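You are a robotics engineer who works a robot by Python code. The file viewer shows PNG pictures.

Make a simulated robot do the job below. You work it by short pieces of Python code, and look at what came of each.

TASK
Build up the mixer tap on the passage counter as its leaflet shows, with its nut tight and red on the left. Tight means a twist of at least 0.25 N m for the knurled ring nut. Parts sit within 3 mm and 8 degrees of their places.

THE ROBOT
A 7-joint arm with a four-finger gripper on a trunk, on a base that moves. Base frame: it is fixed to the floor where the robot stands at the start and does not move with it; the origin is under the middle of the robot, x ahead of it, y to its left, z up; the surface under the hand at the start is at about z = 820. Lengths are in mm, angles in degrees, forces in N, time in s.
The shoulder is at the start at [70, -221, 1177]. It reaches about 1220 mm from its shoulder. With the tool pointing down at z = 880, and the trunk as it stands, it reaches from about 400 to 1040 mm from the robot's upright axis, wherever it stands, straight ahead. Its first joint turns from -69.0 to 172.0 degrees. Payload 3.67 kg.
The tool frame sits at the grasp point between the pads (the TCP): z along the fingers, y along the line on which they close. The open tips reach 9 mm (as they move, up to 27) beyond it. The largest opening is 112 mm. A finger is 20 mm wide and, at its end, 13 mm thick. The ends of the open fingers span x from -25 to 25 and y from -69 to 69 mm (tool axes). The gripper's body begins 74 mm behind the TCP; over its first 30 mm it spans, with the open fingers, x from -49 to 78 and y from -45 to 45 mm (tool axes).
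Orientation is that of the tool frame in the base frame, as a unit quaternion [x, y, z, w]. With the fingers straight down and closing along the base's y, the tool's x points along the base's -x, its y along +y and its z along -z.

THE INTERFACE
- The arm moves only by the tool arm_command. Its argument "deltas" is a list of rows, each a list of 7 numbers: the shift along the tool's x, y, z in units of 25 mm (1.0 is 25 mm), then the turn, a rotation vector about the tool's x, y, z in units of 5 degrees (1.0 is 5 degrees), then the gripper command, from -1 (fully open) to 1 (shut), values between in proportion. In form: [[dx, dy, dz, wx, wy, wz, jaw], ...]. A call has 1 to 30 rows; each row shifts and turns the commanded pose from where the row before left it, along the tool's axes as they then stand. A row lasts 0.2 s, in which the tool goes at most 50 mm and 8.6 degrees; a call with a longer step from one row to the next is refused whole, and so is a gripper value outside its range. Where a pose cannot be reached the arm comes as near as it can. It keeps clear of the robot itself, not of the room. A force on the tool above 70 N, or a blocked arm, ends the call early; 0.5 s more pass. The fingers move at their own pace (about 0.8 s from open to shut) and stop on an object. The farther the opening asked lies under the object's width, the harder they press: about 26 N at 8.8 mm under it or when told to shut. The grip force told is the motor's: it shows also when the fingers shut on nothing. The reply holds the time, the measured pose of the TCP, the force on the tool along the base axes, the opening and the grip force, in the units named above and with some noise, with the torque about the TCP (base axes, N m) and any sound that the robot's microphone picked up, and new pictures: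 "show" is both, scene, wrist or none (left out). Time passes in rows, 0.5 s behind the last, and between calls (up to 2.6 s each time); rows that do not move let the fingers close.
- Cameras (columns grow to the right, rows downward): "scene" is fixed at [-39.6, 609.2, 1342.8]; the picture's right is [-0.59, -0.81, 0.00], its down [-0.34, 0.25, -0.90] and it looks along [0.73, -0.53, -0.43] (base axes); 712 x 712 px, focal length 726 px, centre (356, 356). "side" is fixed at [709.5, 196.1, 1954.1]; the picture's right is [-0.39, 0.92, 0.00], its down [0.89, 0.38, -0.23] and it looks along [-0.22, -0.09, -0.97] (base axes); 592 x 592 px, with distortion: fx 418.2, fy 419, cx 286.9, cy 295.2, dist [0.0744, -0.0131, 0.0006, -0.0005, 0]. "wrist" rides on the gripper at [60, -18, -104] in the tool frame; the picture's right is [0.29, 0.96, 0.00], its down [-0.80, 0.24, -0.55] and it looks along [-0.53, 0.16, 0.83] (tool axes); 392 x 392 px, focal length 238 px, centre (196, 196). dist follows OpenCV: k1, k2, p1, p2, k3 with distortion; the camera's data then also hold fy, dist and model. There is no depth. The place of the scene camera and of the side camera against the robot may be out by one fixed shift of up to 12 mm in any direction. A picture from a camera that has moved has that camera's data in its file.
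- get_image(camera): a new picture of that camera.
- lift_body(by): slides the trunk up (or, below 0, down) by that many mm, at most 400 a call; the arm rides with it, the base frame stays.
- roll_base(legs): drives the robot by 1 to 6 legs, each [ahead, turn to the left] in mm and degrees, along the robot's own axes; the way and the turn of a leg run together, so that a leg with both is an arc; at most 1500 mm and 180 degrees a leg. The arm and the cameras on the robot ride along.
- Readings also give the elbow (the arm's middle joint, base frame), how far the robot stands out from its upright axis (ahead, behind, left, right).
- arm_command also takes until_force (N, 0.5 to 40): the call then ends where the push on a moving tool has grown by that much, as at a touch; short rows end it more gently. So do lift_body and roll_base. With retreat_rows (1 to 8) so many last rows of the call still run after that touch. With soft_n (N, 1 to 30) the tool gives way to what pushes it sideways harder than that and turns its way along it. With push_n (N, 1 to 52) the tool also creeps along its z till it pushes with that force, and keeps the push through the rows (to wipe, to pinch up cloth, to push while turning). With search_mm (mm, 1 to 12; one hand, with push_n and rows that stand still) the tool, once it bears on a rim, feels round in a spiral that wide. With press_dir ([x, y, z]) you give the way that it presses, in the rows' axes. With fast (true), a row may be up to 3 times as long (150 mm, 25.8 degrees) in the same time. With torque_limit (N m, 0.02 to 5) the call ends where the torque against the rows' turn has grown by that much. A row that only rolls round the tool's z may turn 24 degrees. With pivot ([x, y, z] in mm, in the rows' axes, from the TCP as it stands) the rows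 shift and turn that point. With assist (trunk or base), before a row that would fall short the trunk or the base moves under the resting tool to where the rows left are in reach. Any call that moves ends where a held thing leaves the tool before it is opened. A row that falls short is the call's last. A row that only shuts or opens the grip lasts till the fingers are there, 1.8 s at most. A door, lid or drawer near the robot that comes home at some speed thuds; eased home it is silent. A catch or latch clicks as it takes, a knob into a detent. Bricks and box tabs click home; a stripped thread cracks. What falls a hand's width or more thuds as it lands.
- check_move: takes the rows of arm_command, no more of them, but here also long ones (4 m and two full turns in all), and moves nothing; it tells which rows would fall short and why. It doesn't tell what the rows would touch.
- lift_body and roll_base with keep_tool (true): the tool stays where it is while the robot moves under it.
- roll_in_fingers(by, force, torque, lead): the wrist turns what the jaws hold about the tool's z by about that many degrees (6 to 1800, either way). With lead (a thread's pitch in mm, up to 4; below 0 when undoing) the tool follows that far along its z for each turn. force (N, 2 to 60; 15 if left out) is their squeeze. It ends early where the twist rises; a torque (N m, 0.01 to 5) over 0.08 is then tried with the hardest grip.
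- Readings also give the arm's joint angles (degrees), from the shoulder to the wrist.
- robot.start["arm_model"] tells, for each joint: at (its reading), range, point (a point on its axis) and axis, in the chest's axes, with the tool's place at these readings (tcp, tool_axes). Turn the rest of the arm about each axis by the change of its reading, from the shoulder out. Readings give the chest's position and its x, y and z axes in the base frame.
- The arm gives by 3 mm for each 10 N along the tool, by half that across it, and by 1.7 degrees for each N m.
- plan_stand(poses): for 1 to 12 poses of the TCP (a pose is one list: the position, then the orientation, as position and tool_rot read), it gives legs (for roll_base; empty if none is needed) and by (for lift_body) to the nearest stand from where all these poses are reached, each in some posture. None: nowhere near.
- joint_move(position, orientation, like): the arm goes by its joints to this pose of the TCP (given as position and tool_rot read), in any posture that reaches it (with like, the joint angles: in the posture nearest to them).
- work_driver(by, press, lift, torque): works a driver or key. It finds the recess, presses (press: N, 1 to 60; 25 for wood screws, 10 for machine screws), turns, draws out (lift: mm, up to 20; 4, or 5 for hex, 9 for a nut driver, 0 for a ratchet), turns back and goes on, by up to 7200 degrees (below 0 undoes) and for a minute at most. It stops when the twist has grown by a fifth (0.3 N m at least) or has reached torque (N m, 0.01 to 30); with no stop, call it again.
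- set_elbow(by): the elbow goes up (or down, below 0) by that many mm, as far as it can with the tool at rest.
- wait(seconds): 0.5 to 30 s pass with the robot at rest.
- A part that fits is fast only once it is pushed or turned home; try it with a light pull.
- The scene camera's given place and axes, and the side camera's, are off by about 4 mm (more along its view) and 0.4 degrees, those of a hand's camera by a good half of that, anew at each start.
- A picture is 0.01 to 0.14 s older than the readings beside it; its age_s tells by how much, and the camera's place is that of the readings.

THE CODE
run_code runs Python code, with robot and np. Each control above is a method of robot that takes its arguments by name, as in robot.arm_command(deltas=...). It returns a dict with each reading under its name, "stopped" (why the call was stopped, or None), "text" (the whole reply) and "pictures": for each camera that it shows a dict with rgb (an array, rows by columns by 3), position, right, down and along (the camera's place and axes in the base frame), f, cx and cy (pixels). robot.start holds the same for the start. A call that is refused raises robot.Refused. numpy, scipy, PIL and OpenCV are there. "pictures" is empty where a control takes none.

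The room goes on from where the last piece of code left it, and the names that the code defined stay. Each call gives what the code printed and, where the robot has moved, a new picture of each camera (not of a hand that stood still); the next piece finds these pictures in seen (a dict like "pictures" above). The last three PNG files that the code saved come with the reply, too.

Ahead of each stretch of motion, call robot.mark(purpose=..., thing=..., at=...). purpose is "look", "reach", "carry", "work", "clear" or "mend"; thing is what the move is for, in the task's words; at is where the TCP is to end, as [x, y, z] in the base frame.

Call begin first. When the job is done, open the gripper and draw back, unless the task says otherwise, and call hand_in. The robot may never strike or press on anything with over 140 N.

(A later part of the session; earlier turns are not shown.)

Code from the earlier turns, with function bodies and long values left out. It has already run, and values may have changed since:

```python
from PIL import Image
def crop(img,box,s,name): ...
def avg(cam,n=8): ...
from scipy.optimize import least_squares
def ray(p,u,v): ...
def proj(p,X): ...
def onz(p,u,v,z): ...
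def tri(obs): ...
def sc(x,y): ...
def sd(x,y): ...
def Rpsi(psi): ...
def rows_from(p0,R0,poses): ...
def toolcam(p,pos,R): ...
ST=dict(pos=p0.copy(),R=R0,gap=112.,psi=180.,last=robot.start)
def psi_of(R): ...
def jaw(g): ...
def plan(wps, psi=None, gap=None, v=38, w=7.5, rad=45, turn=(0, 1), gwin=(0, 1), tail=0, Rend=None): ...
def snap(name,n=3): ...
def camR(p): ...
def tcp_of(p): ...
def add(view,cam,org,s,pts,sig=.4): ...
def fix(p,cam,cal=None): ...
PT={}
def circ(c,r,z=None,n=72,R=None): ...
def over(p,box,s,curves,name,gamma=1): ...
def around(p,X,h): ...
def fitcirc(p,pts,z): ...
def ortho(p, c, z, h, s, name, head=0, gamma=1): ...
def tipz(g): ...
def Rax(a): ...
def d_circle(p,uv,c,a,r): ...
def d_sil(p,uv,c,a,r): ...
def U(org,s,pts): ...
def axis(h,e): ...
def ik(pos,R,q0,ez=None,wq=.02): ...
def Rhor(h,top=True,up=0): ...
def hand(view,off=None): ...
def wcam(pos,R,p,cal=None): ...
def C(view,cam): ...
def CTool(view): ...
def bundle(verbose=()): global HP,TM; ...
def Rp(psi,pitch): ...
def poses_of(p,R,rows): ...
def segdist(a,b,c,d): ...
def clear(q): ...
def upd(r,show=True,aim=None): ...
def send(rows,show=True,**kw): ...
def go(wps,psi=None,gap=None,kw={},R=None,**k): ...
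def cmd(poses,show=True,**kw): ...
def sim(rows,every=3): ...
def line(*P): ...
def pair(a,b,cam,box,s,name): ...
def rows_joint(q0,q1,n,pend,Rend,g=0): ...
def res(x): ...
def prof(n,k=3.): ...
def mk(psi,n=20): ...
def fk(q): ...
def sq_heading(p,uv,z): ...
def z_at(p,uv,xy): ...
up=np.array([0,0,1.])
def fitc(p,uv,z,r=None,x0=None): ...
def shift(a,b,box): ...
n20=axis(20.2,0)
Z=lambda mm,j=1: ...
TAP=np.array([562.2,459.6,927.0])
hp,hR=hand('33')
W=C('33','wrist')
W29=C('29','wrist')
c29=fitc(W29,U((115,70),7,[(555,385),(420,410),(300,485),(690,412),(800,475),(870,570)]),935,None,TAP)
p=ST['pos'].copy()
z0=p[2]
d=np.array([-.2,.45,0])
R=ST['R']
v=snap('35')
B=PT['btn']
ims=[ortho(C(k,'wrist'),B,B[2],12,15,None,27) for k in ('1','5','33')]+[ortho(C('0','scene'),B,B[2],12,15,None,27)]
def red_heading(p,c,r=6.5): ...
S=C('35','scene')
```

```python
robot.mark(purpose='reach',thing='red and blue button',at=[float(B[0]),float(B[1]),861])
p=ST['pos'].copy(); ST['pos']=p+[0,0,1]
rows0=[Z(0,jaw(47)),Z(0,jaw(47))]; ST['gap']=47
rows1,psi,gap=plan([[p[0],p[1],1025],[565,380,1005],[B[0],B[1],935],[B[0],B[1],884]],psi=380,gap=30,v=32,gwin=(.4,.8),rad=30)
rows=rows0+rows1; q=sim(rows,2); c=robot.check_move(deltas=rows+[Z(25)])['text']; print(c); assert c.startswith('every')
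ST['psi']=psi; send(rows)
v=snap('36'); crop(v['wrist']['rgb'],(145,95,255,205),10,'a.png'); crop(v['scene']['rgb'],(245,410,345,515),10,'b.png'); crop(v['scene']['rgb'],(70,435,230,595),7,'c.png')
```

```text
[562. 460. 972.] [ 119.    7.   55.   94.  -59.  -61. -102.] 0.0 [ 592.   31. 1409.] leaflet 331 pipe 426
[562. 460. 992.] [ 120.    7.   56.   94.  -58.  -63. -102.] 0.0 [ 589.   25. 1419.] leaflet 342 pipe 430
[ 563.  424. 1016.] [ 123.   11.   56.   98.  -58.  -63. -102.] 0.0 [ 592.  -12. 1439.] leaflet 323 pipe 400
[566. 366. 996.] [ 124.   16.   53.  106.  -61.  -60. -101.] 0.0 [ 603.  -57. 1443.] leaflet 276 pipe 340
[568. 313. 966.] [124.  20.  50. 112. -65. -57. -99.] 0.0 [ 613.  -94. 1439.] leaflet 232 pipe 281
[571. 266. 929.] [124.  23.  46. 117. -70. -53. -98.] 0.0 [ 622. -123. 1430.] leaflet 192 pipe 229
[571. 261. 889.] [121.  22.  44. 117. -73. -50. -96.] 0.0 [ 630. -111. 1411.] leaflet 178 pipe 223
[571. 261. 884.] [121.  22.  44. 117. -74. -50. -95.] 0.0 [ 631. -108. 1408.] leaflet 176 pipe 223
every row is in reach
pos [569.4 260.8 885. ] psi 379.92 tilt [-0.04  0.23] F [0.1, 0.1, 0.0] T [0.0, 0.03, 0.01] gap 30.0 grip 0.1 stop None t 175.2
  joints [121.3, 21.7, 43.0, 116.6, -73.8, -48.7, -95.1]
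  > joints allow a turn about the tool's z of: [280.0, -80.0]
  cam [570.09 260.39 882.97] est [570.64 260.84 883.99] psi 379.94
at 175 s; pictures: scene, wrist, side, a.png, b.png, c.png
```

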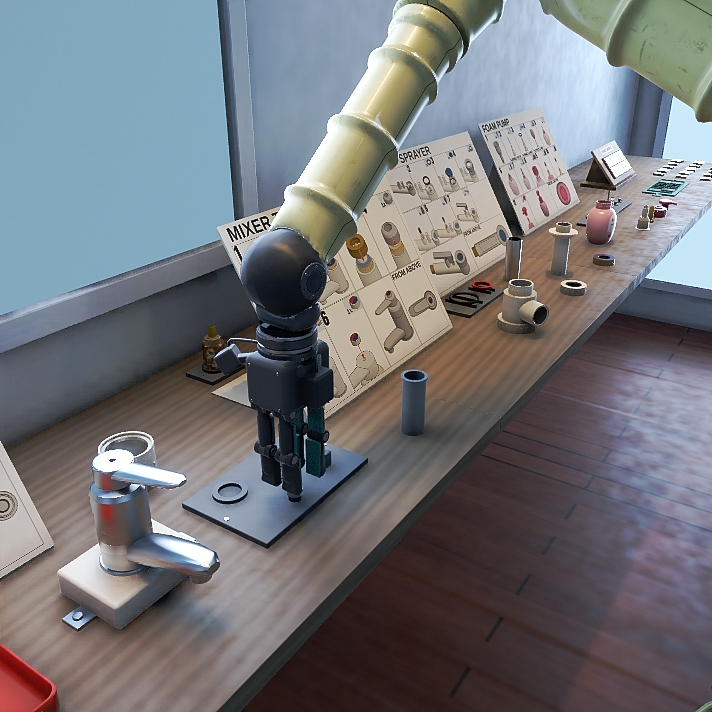

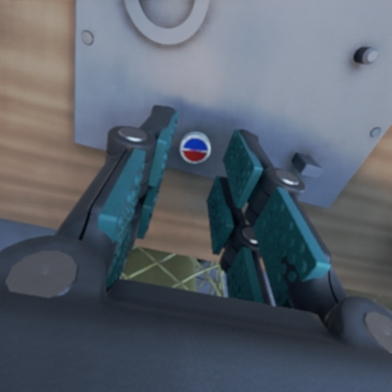

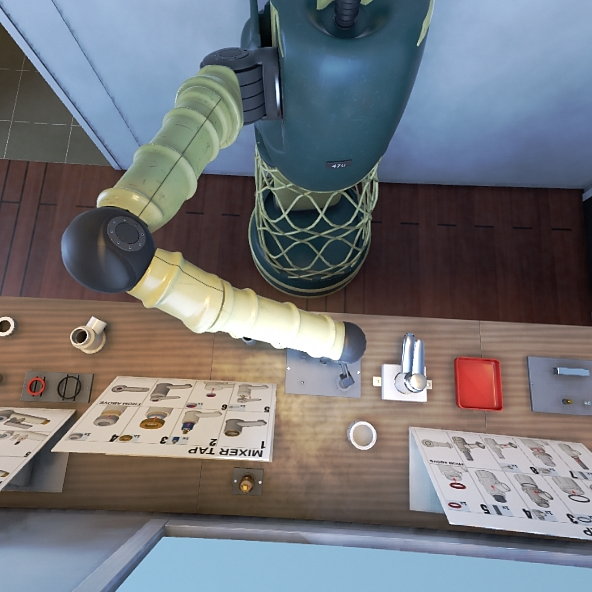

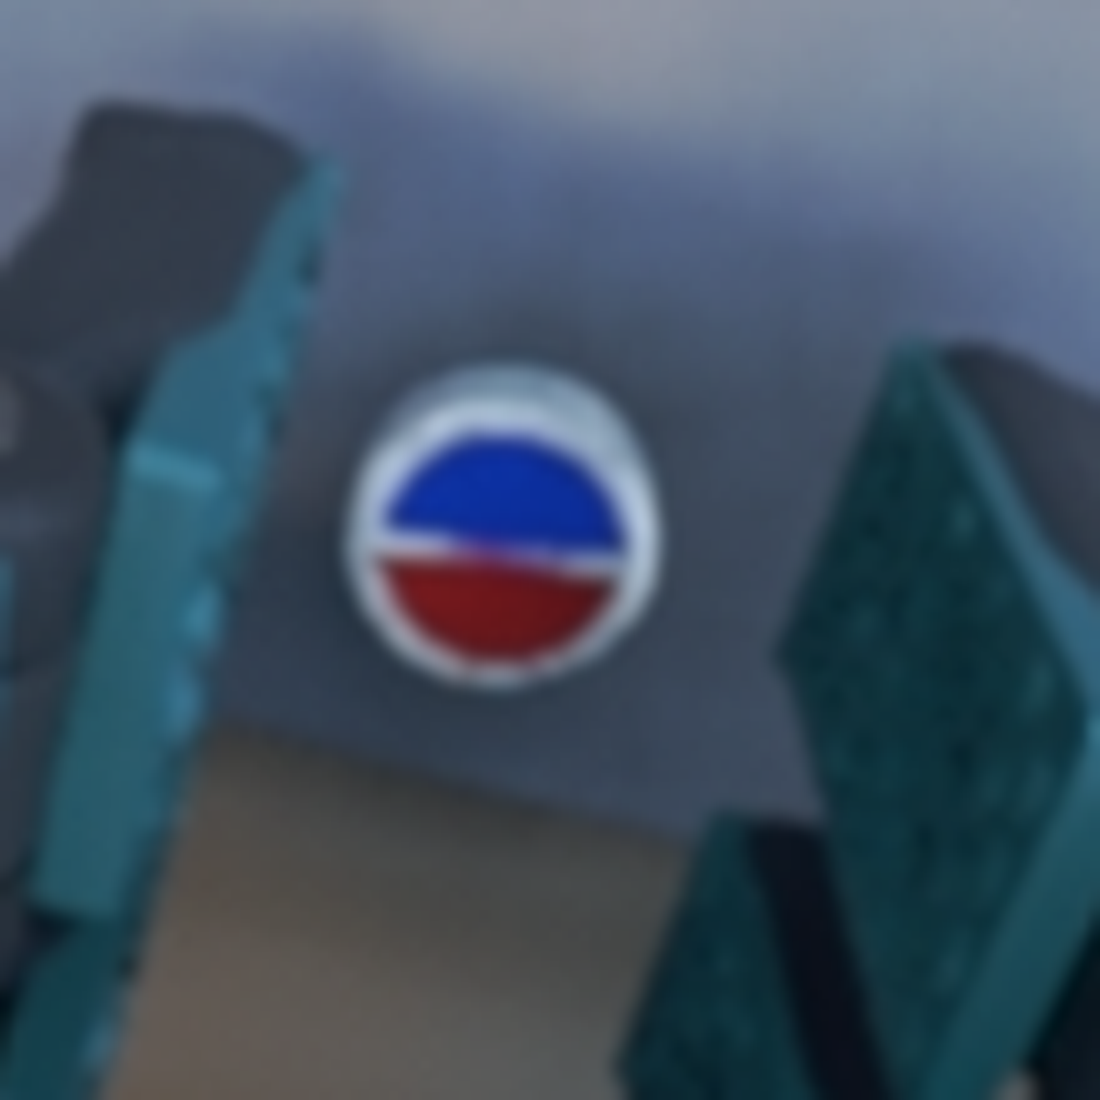

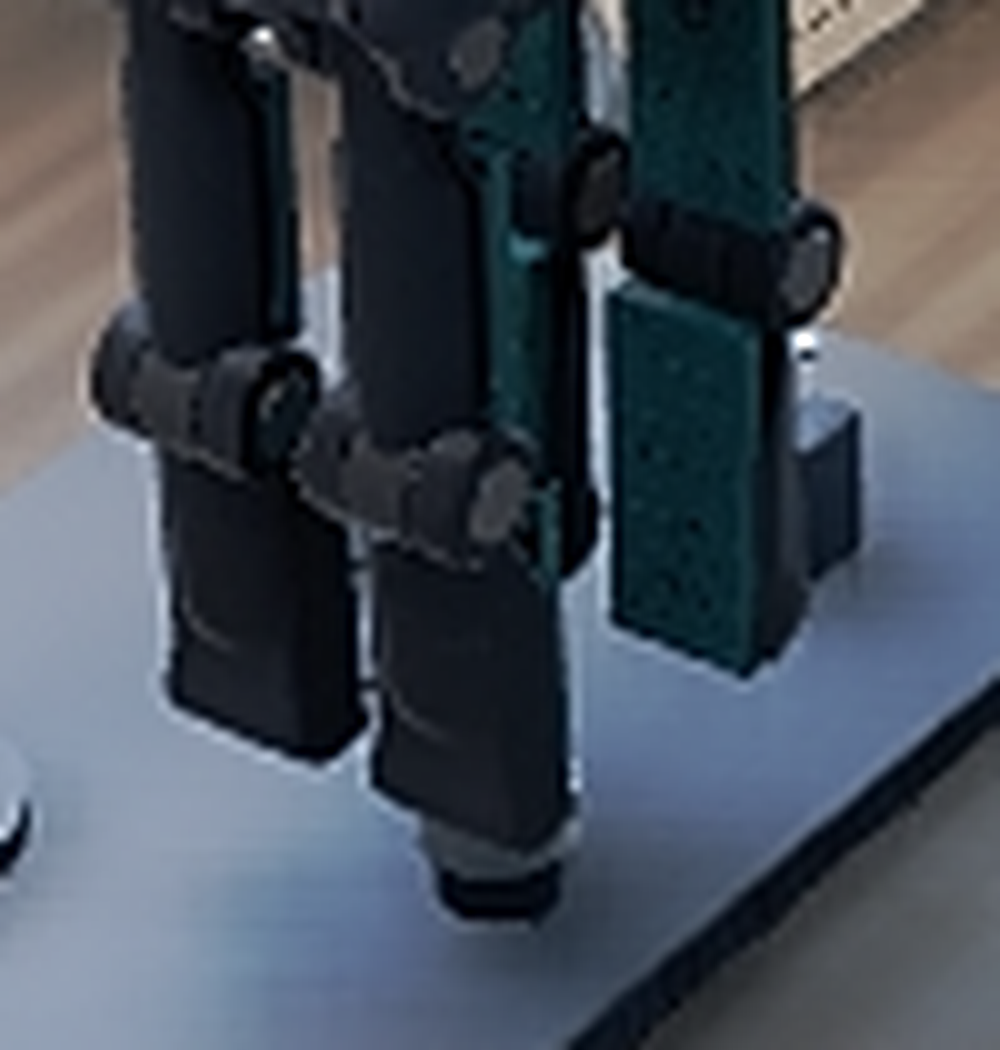

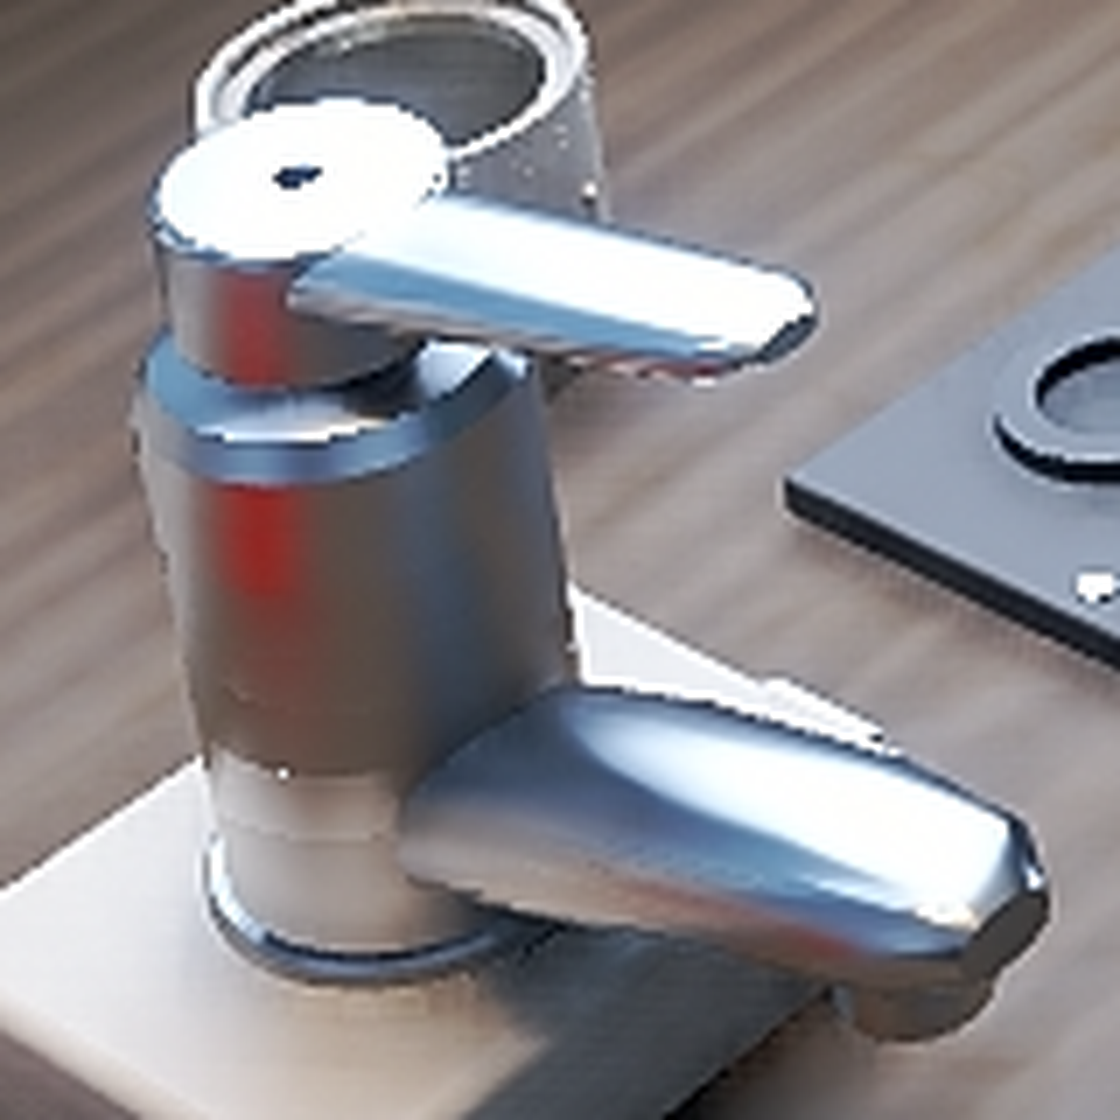

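```python
add('36','wrist',(145,95),10,dict(btn=(502,551)),.3)
add('36','wrist',(145,95),10,{('tip',2,-1):(352,172),('tip',2,1):(893,343),('tip',1,1):(772,652),('tip',-1,1):(712,812),('tip',-2,1):(612,1070)},.6)
add('36','wrist',(0,0),1,dict(scr=(87.7,37.5),scr2=(376,132.5),c2=(75,143),c3=(330,207.5)),.7)
add('36','scene',(245,410),10,{('tip',-2,1):(742,678),('tip',-1,1):(612,622),('kn',-1,1):(808,268),('kn',-1,-1):(500,500),('pin',-1,-1):(478,53)},.4)
add('36','scene',(70,435),7,dict(hubF=(298,178)),.3)
add('35','wrist',(135-120,80),6,dict(hubF=(1075,596)),.35)
add('35','wrist',(0,0),1,dict(bolt2=(126.5,88),c1=(316,96.5),btn=(332,207.5)),.8)
add('35','scene',(60,420),8,{('kn',-1,-1):(303,304),('kn',-1,1):(745,52)},.4)
bundle(('btn','hubF','stemF'))
hp,hR=hand('36'); B=PT['btn']; W=C('36','wrist'); print(hp,ST['pos'],'btn in tool',hR.inv().apply(B-hp),red_heading(W,B))
wt=U((145,95),10,[(345,540),(385,640),(500,688),(615,640),(660,540),(503,395)]); wbm=U((145,95),10,[(505,363),(420,388),(590,390)])
S=C('35','scene'); o=around(S,np.array([571.23,261,843.29-7]),15)[:2]
print(fitc(W,wt,B[2]-.5)); c_=fitc(W,wt,B[2]-.5); print(least_squares(lambda x:[d_circle(W,u,np.r_[c_[:2],x[0]],up,c_[2]) for u in wbm],[836]).x)
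over(W,(145,95,255,205),10,[circ(B,9.3),circ(B,9.3,B[2]-7)],'a.png')
```

```text
rms 0.78 {'scene': array([-1.27, -5.71, -0.45, -0.39, -0.42,  0.17]), 'side': array([-9.8 , -8.29, -7.36, -0.57,  0.24,  0.06]), 'wrist': array([ 0.96,  0.81,  5.12,  0.01, -0.03,  0.23])}
hand [  5.37  24.54   0.44  45.08  26.04  13.06  49.1   26.27  28.34 -79.64  24.75  54.92]
{'0': array([ 0.22,  0.01, -1.2 ]), '1': array([0.39, 0.47, 0.35]), '11': array([ 1.21, -0.04, -0.58]), '12': array([0.25, 0.61, 0.82]), '18': array([-0.49, -0.11, -0.02]), '2': array([ 0.05, -0.93,  0.71]), '20': array([ 1.05, -0.86, -0.61]), '22': array([1.01, 0.5 , 0.03]), '25': array([-0.68, -0.68, -0.04]), '26': array([-0.33,  0.34, -0.75]), '28': array([-0.08,  0.14,  0.32]), '29': array([-0.84,  0.13, -0.56]), '3': array([-0.53, -0.85, -0.21]), '31': array([ 0.35, -0.26,  0.27]), '33': array([-0.42, -1.4 , -0.27]), '35': array([ 0.04, -0.08, -0.12]), '36': array([0.07, 0.59, 1.17]), '5': array([-1.03,  1.11,  0.32]), '6': array([-0.32,  0.45,  0.  ]), '9': array([0.29, 0.61, 0.2 ])}
btn [570.92 260.94 843.41] [0.34 0.35 0.75]
hubF [561.84 459.82 966.29] [0.51 0.36 0.65]
stemF [562.54 460.11 958.43] [0.37 0.31 0.6 ]
big [(('0', 'wrist', ('top', 1, 1)), array([-3.1,  1.2])), (('0', 'wrist', ('top', -2, 1)), array([-2.5,  1.8])), (('1', 'wrist', ('top', 1, 1)), array([-3.6, -0.9])), (('1', 'wrist', ('top', -2, 1)), array([-3.4,  0.1])), (('1', 'wrist', ('kn', 1, 1)), array([ 1.1, -4.9])), (('2', 'wrist', ('top', -2, 1)), array([-3.2,  0.5])), (('20', 'wrist', 'c2'), array([ 2.5, -0.2])), (('22', 'scene', ('tip', 2, -1)), array([ 3.7, -1.4])), (('36', 'wrist', ('tip', 2, -1)), array([-2.5, -0.9])), (('36', 'wrist', 'c3'), array([-2.9,  0.7]))]
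[570.16 260.98 884.13] [570.64 260.84 883.99] btn in tool [ 0.65  0.46 40.72] (np.float64(208.49446740891287), array([-0.4 , -0.05]))
[570.83 260.95   9.87]
[837.26]
at 175 s; pictures: a.png
```

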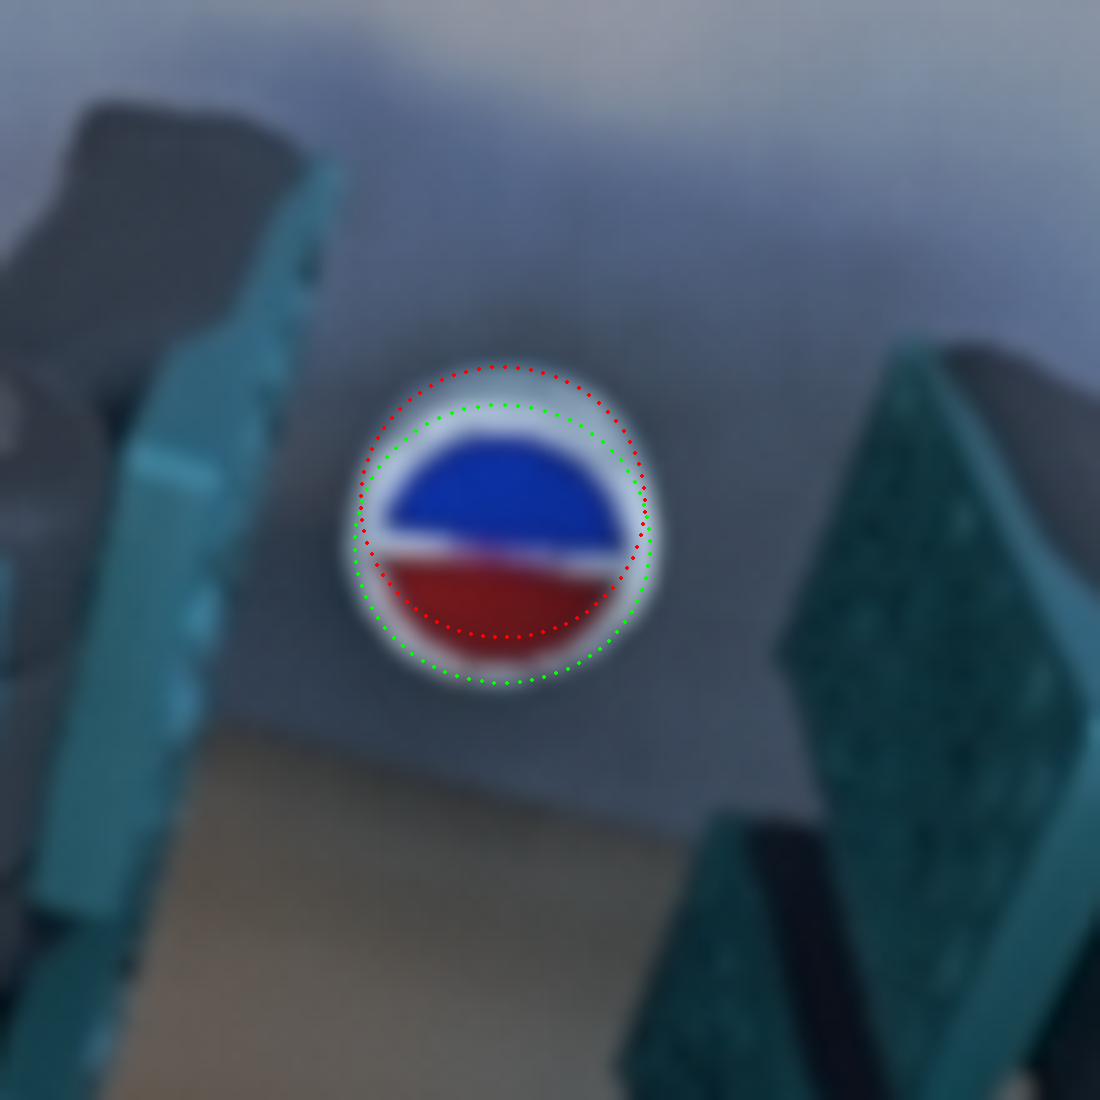

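```python
ST['pos']=hp; t=np.array([570.85,260.95,860.6]); p=hp.copy(); GB=11
cmd([(p+(t-p)*[min(1,2*s),min(1,2*s),s],380,30 if s<.5 else 25) for s in prof(6)]+[(t,380,25),(t,380,19),(t,380,GB),(t,380,GB),(t,380,GB)])
v=snap('37')
if 14<ST['last']['finger_gap']<19 and ST['last']['grip_force']>6:
    robot.mark(purpose='carry',thing='red and blue button into the lever',at=[562,459.9,991])
    go([ST['pos']+[0,0,12]],v=4)
v=snap('38'); pair('37','38','wrist',(160,105,235,205),9,'a.png'); pair('37','38','scene',(260,445,330,520),10,'b.png')
```

```text
pos [570.6 260.7 861.2] psi 379.92 tilt [-0.04  0.23] F [-1.1, 0.7, 0.8] T [0.01, -0.06, -0.01] gap 15.9 grip 13.0 stop None t 177.9
  joints [119.4, 21.1, 42.1, 116.1, -75.8, -47.4, -94.0]
  > mean force: [0.02, 0.06, 0.25]
  > joints allow a turn about the tool's z of: [290.0, -80.0]
  cam [571.17 260.71 860.8 ] est [570.86 260.85 860.76] psi 379.94
6 rows; aim [570.86 260.85 872.76] 379.942905854556
pos [571.3 261.8 871.1] psi 379.92 tilt [-0.04  0.23] F [-0.7, 0.2, -0.3] T [0.01, 0.01, 0.02] gap 15.9 grip 12.5 stop None t 179.3
  joints [120.4, 21.4, 42.6, 116.3, -74.7, -48.0, -94.6]
  > joints allow a turn about the tool's z of: [280.0, -80.0]
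  cam [570.13 261.58 872.42] est [570.81 261.19 872.36] psi 379.88
at 179 s; pictures: scene, wrist, side, a.png, b.png
```

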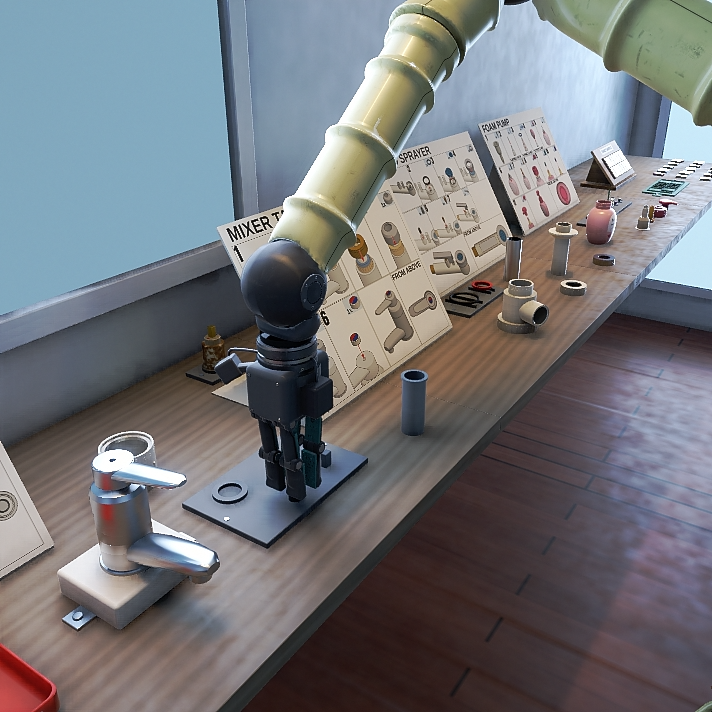

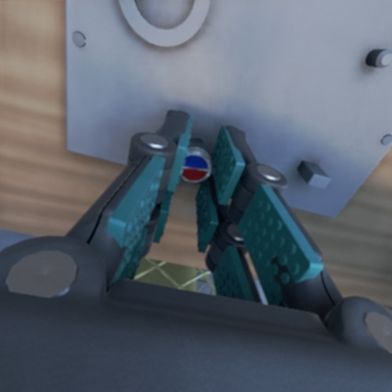

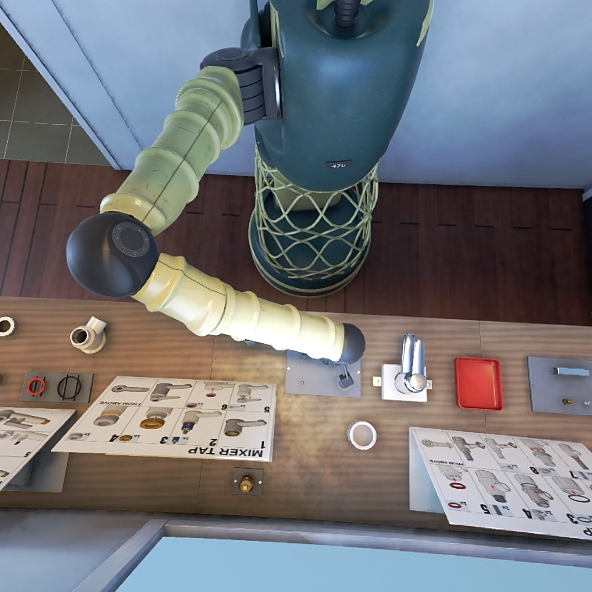

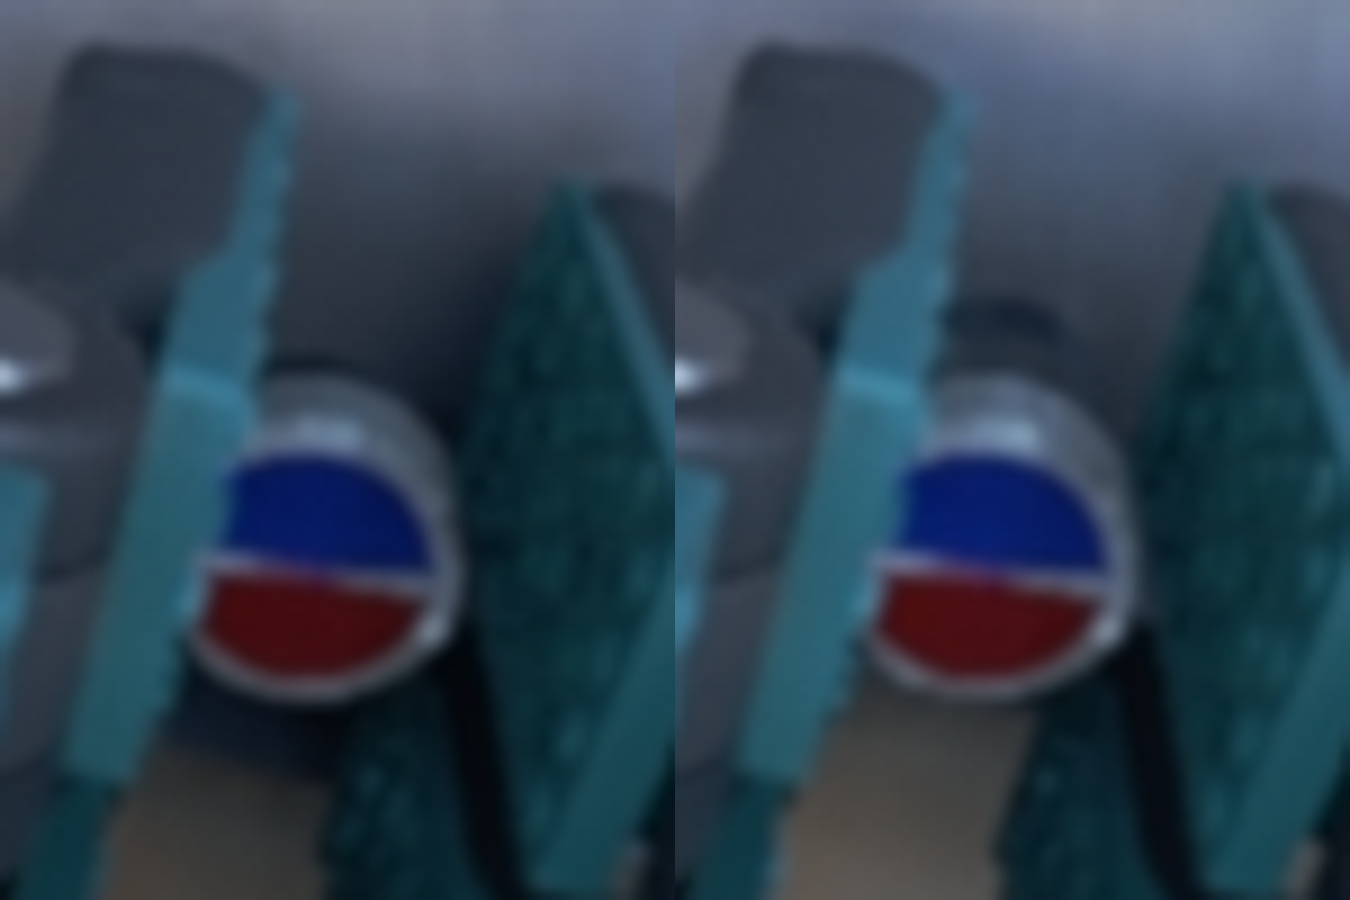

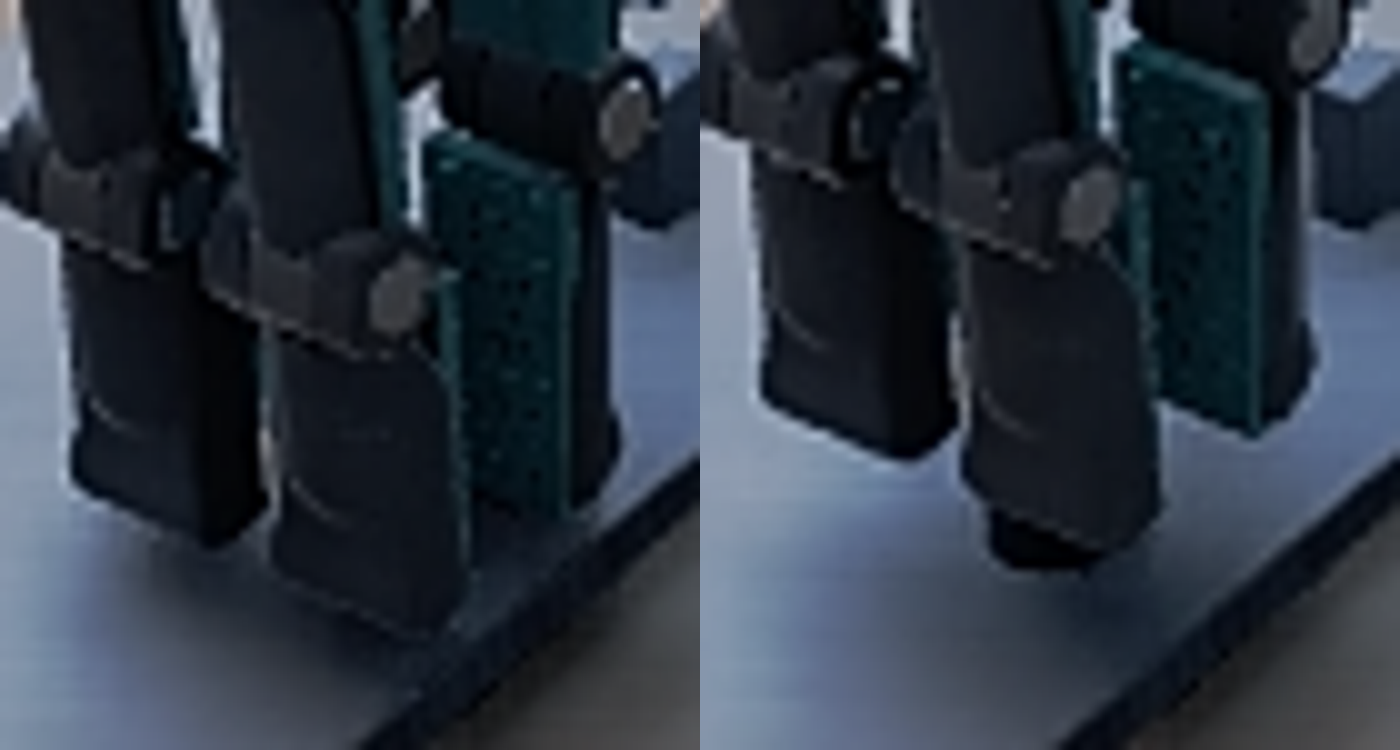

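```python
hp,hR=hand('38'); W=C('38','wrist'); bc=onz(W,160+(987-675)/9,105+573/9,hp[2]-17.3); bt=hR.inv().apply(bc-hp)
a=onz(W,160+(885-675)/9,105+564/9,bc[2]); b_=onz(W,160+(1100-675)/9,105+587/9,bc[2]); hl=(np.degrees(np.arctan2(*(b_-a)[1::-1]))-90)%360
print('in tool',bt,'red by line',hl,red_heading(W,bc,4))
psiB=ST['psi']-((hl+208.5)/2-109.7); print(psiB); assert 276<psiB<286
Hb=PT['hubF']
args=dict(wps=[[571,262,950],[566,400,1022],[Hb[0],Hb[1],1024],[Hb[0],Hb[1],1006]],psi=psiB,v=26,rad=40,turn=(.05,.92))
rows,_,_=plan(**args); sim(rows,4); c=robot.check_move(deltas=rows+[Z(20)])['text']; print(c); assert c.startswith('every')
go(**args)
v=snap('39'); crop(v['wrist']['rgb'],(145,95,255,205),10,'a.png'); crop(v['scene']['rgb'],(65,400,165,500),11,'b.png')
```

```text
in tool [-0.63  0.49 17.3 ] red by line 209.50355414195977 (np.float64(209.68881100336483), array([-0.05,  0.  ]))
280.5829005758575
[571. 262. 919.] [125.  22.  44. 117. -69. -50. -86.] 0.0 [ 617. -115. 1437.] leaflet 187 pipe 225
[569. 307. 973.] [129.  17.  45. 112. -59. -52. -62.] 0.0 [ 586.  -83. 1477.] leaflet 229 pipe 277
[ 567.  373. 1008.] [132.   9.  44. 105. -49. -52. -39.] 0.0 [ 551.  -24. 1502.] leaflet 282 pipe 349
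[ 563.  444. 1023.] [133.   1.  43.  95. -39. -53. -16.] 0.0 [ 511.   46. 1509.] leaflet 340 pipe 422
[ 562.  460. 1006.] [131.  -1.  42.  94. -39. -52. -15.] 0.0 [ 511.   64. 1497.] leaflet 350 pipe 433
every row is in reach
19 rows; aim [ 561.84  459.82 1006.  ] 280.5829005758575
pos [ 563.9  460.3 1005.6] psi 280.71 tilt [-0.15 -0.18] F [-0.2, -0.3, -0.1] T [0.01, 0.01, 0.01] gap 15.9 grip 12.8 stop None t 183.5
  joints [130.4, -1.1, 42.5, 93.5, -39.4, -52.7, -14.4]
  > joints allow a turn about the tool's z of: [90.0, -170.0]
  cam [ 562.94  459.92 1005.28] est [ 562.48  459.94 1005.78] psi 280.61
at 183 s; pictures: scene, wrist, side, a.png, b.png
```

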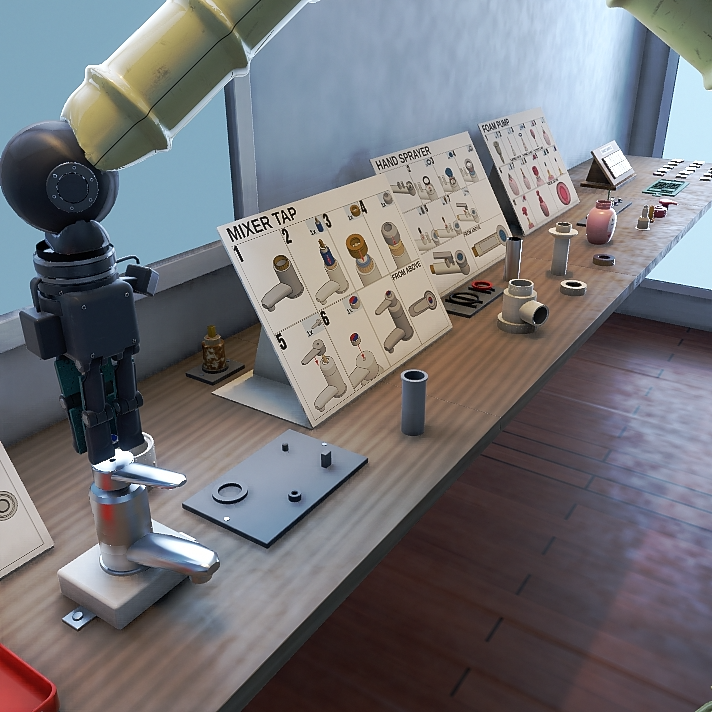

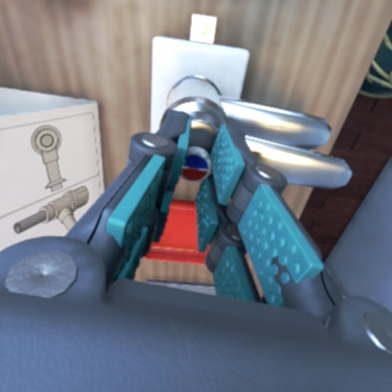

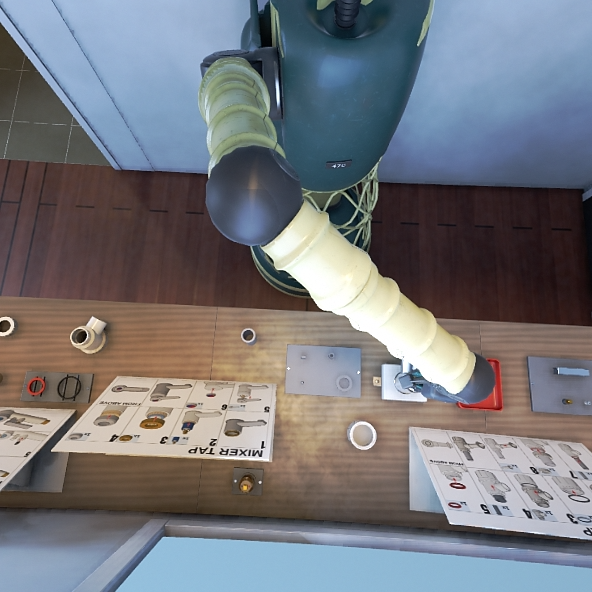

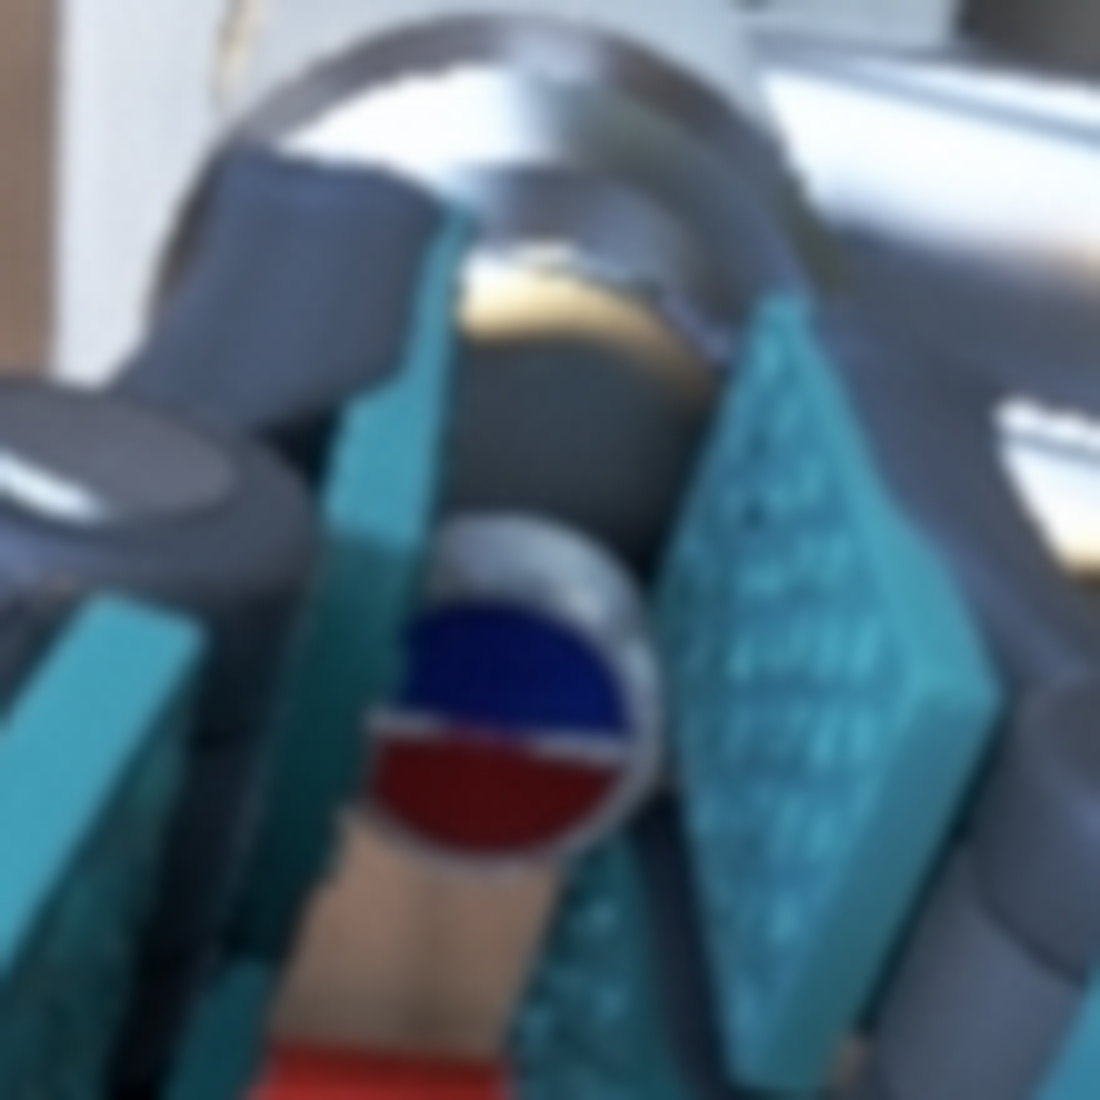

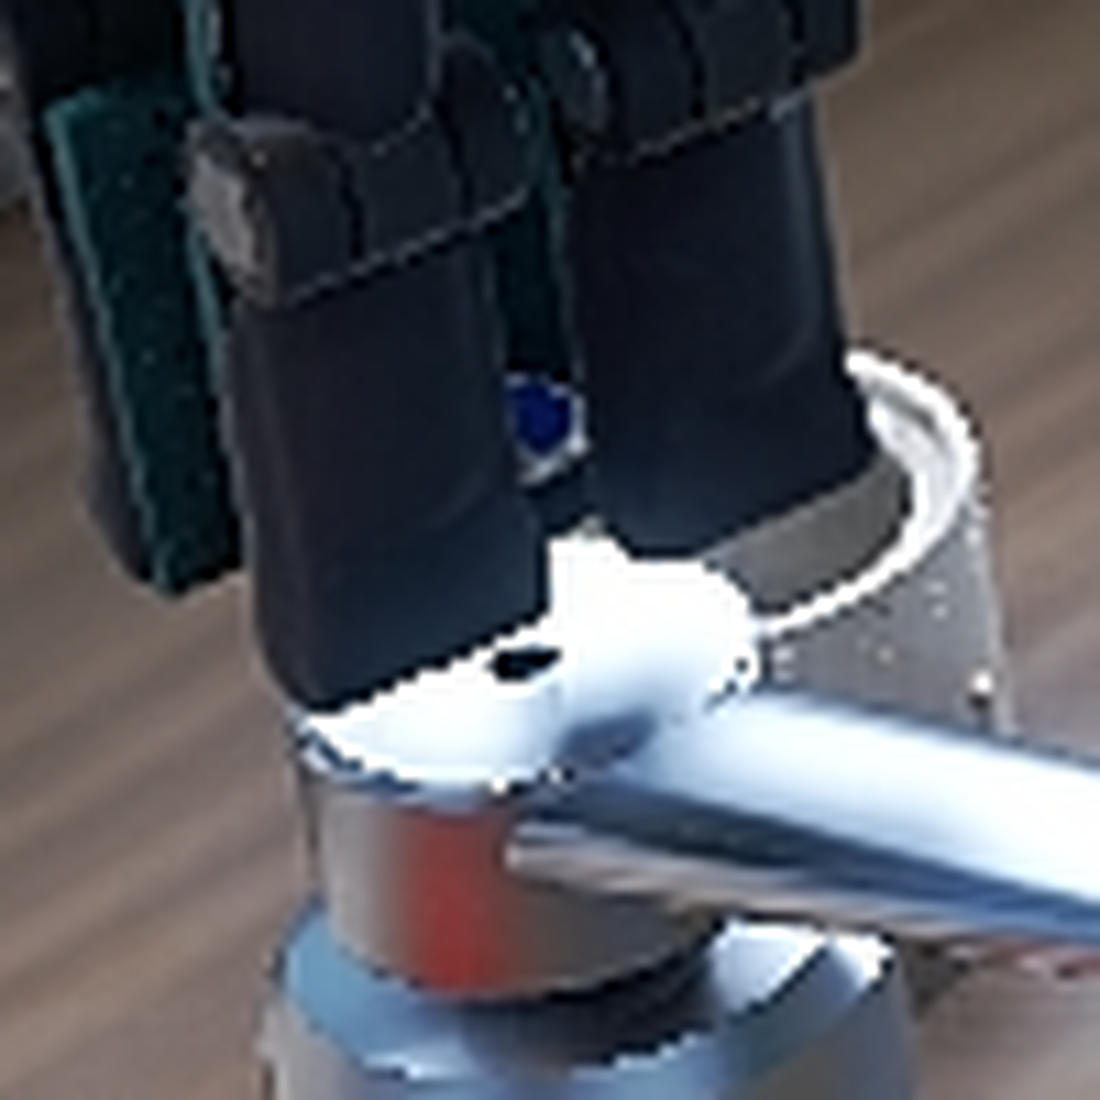

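```python
add('39','wrist',(0,0),1,dict(bolt1=(203,29)),.7)
add('39','scene',(65,400),11,{('kn',-1,1):(226,210),('tip',-2,-1):(182,600),('top',-2,-1):(72,115)},.45)
bundle(('hubF',))
hp,hR=hand('39'); W=C('39','wrist'); print('hand',hp,ST['pos'])
e39=U((145,95),10,[(510,10),(380,36),(260,110),(185,205),(150,310),(620,32),(720,92),(790,175),(835,255)])
c39=fitc(W,e39,935,None,TAP); c39r=fitc(W,e39,935,25.64,TAP); print('cap 39',c39,c39r,hR.inv().apply(np.r_[c39r,935]-hp))
W35=C('35','wrist'); e35=U((135-120,80),6,[(1075,178),(990,195),(945,218),(1170,198),(1250,250),(1300,315),(1320,370)])
c35=fitc(W35,e35,935,25.64,TAP); h5,R5=hand('35'); print('cap 35',fitc(W35,e35,935,None,TAP),c35,R5.inv().apply(np.r_[c35,935]-h5))
bc=onz(W,145+49.6,95+73.3,hp[2]-17.3); print('button',bc,hR.inv().apply(bc-hp))
Hb=PT['hubF']
over(W,(135,5,275,175),7,[circ(Hb,25.64,935),circ(Hb,19,944),circ(Hb,19,964),circ(Hb,28.5,850),circ(PT['bolt1'],4.5)],'a.png')
over(W35,(125,35,265,205),7,[circ(Hb,25.64,935),circ(Hb,19,944),circ(Hb,19,964),circ(Hb,28.5,850),circ(Hb,3)],'b.png')
```

```text
rms 0.78 {'scene': array([-1.12, -5.65, -0.36, -0.39, -0.43,  0.18]), 'side': array([-9.85, -8.39, -7.33, -0.58,  0.24,  0.06]), 'wrist': array([ 0.99,  0.83,  5.08,  0.02, -0.04,  0.23])}
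hand [  5.38  24.53   0.45  45.27  26.09  13.04  49.16  26.27  28.34 -79.67  24.75  54.95]
{'0': array([ 0.21,  0.03, -1.29]), '1': array([0.34, 0.45, 0.31]), '11': array([ 1.19, -0.02, -0.56]), '12': array([0.25, 0.58, 0.84]), '18': array([-0.47, -0.1 , -0.06]), '2': array([ 0.04, -0.94,  0.72]), '20': array([ 1.04, -0.89, -0.59]), '22': array([1.03, 0.5 , 0.02]), '25': array([-0.7 , -0.69, -0.04]), '26': array([-0.31,  0.36, -0.72]), '28': array([-0.09,  0.11,  0.34]), '29': array([-0.85,  0.11, -0.54]), '3': array([-0.53, -0.86, -0.2 ]), '31': array([ 0.35, -0.25,  0.28]), '33': array([-0.42, -1.43, -0.28]), '35': array([ 0.04, -0.1 , -0.13]), '36': array([0.06, 0.6 , 1.16]), '39': array([0.08, 0.15, 0.01]), '5': array([-1.05,  1.11,  0.32]), '6': array([-0.33,  0.45,  0.02]), '9': array([0.29, 0.56, 0.21])}
hubF [561.85 459.79 966.31] [0.51 0.35 0.65]
big [(('0', 'wrist', ('top', 1, 1)), array([-2.9,  1.4])), (('1', 'wrist', ('top', 1, 1)), array([-3.5, -0.6])), (('1', 'wrist', ('top', -2, 1)), array([-3.3,  0.4])), (('1', 'wrist', ('kn', 1, 1)), array([ 1.1, -5. ])), (('2', 'wrist', ('top', -2, 1)), array([-3.1,  0.7])), (('20', 'wrist', 'c2'), array([ 2.5, -0.2])), (('22', 'scene', ('tip', 2, -1)), array([ 3.6, -1.3])), (('36', 'wrist', ('tip', 2, -1)), array([-2.5, -0.9])), (('36', 'wrist', 'c3'), array([-2.9,  0.7]))]
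hand [ 563.03  460.07 1005.29] [ 562.48  459.94 1005.78]
cap 39 [562.89 458.92  25.55] [562.83 459.02] [ 0.85  0.14 70.29]
cap 35 [563.03 460.28  25.03] [562.32 460.09] [ 0.11 -0.1  36.41]
button [562.51 460.37 987.99] [-0.43  0.4  17.3 ]
at 183 s; pictures: a.png, b.png
```

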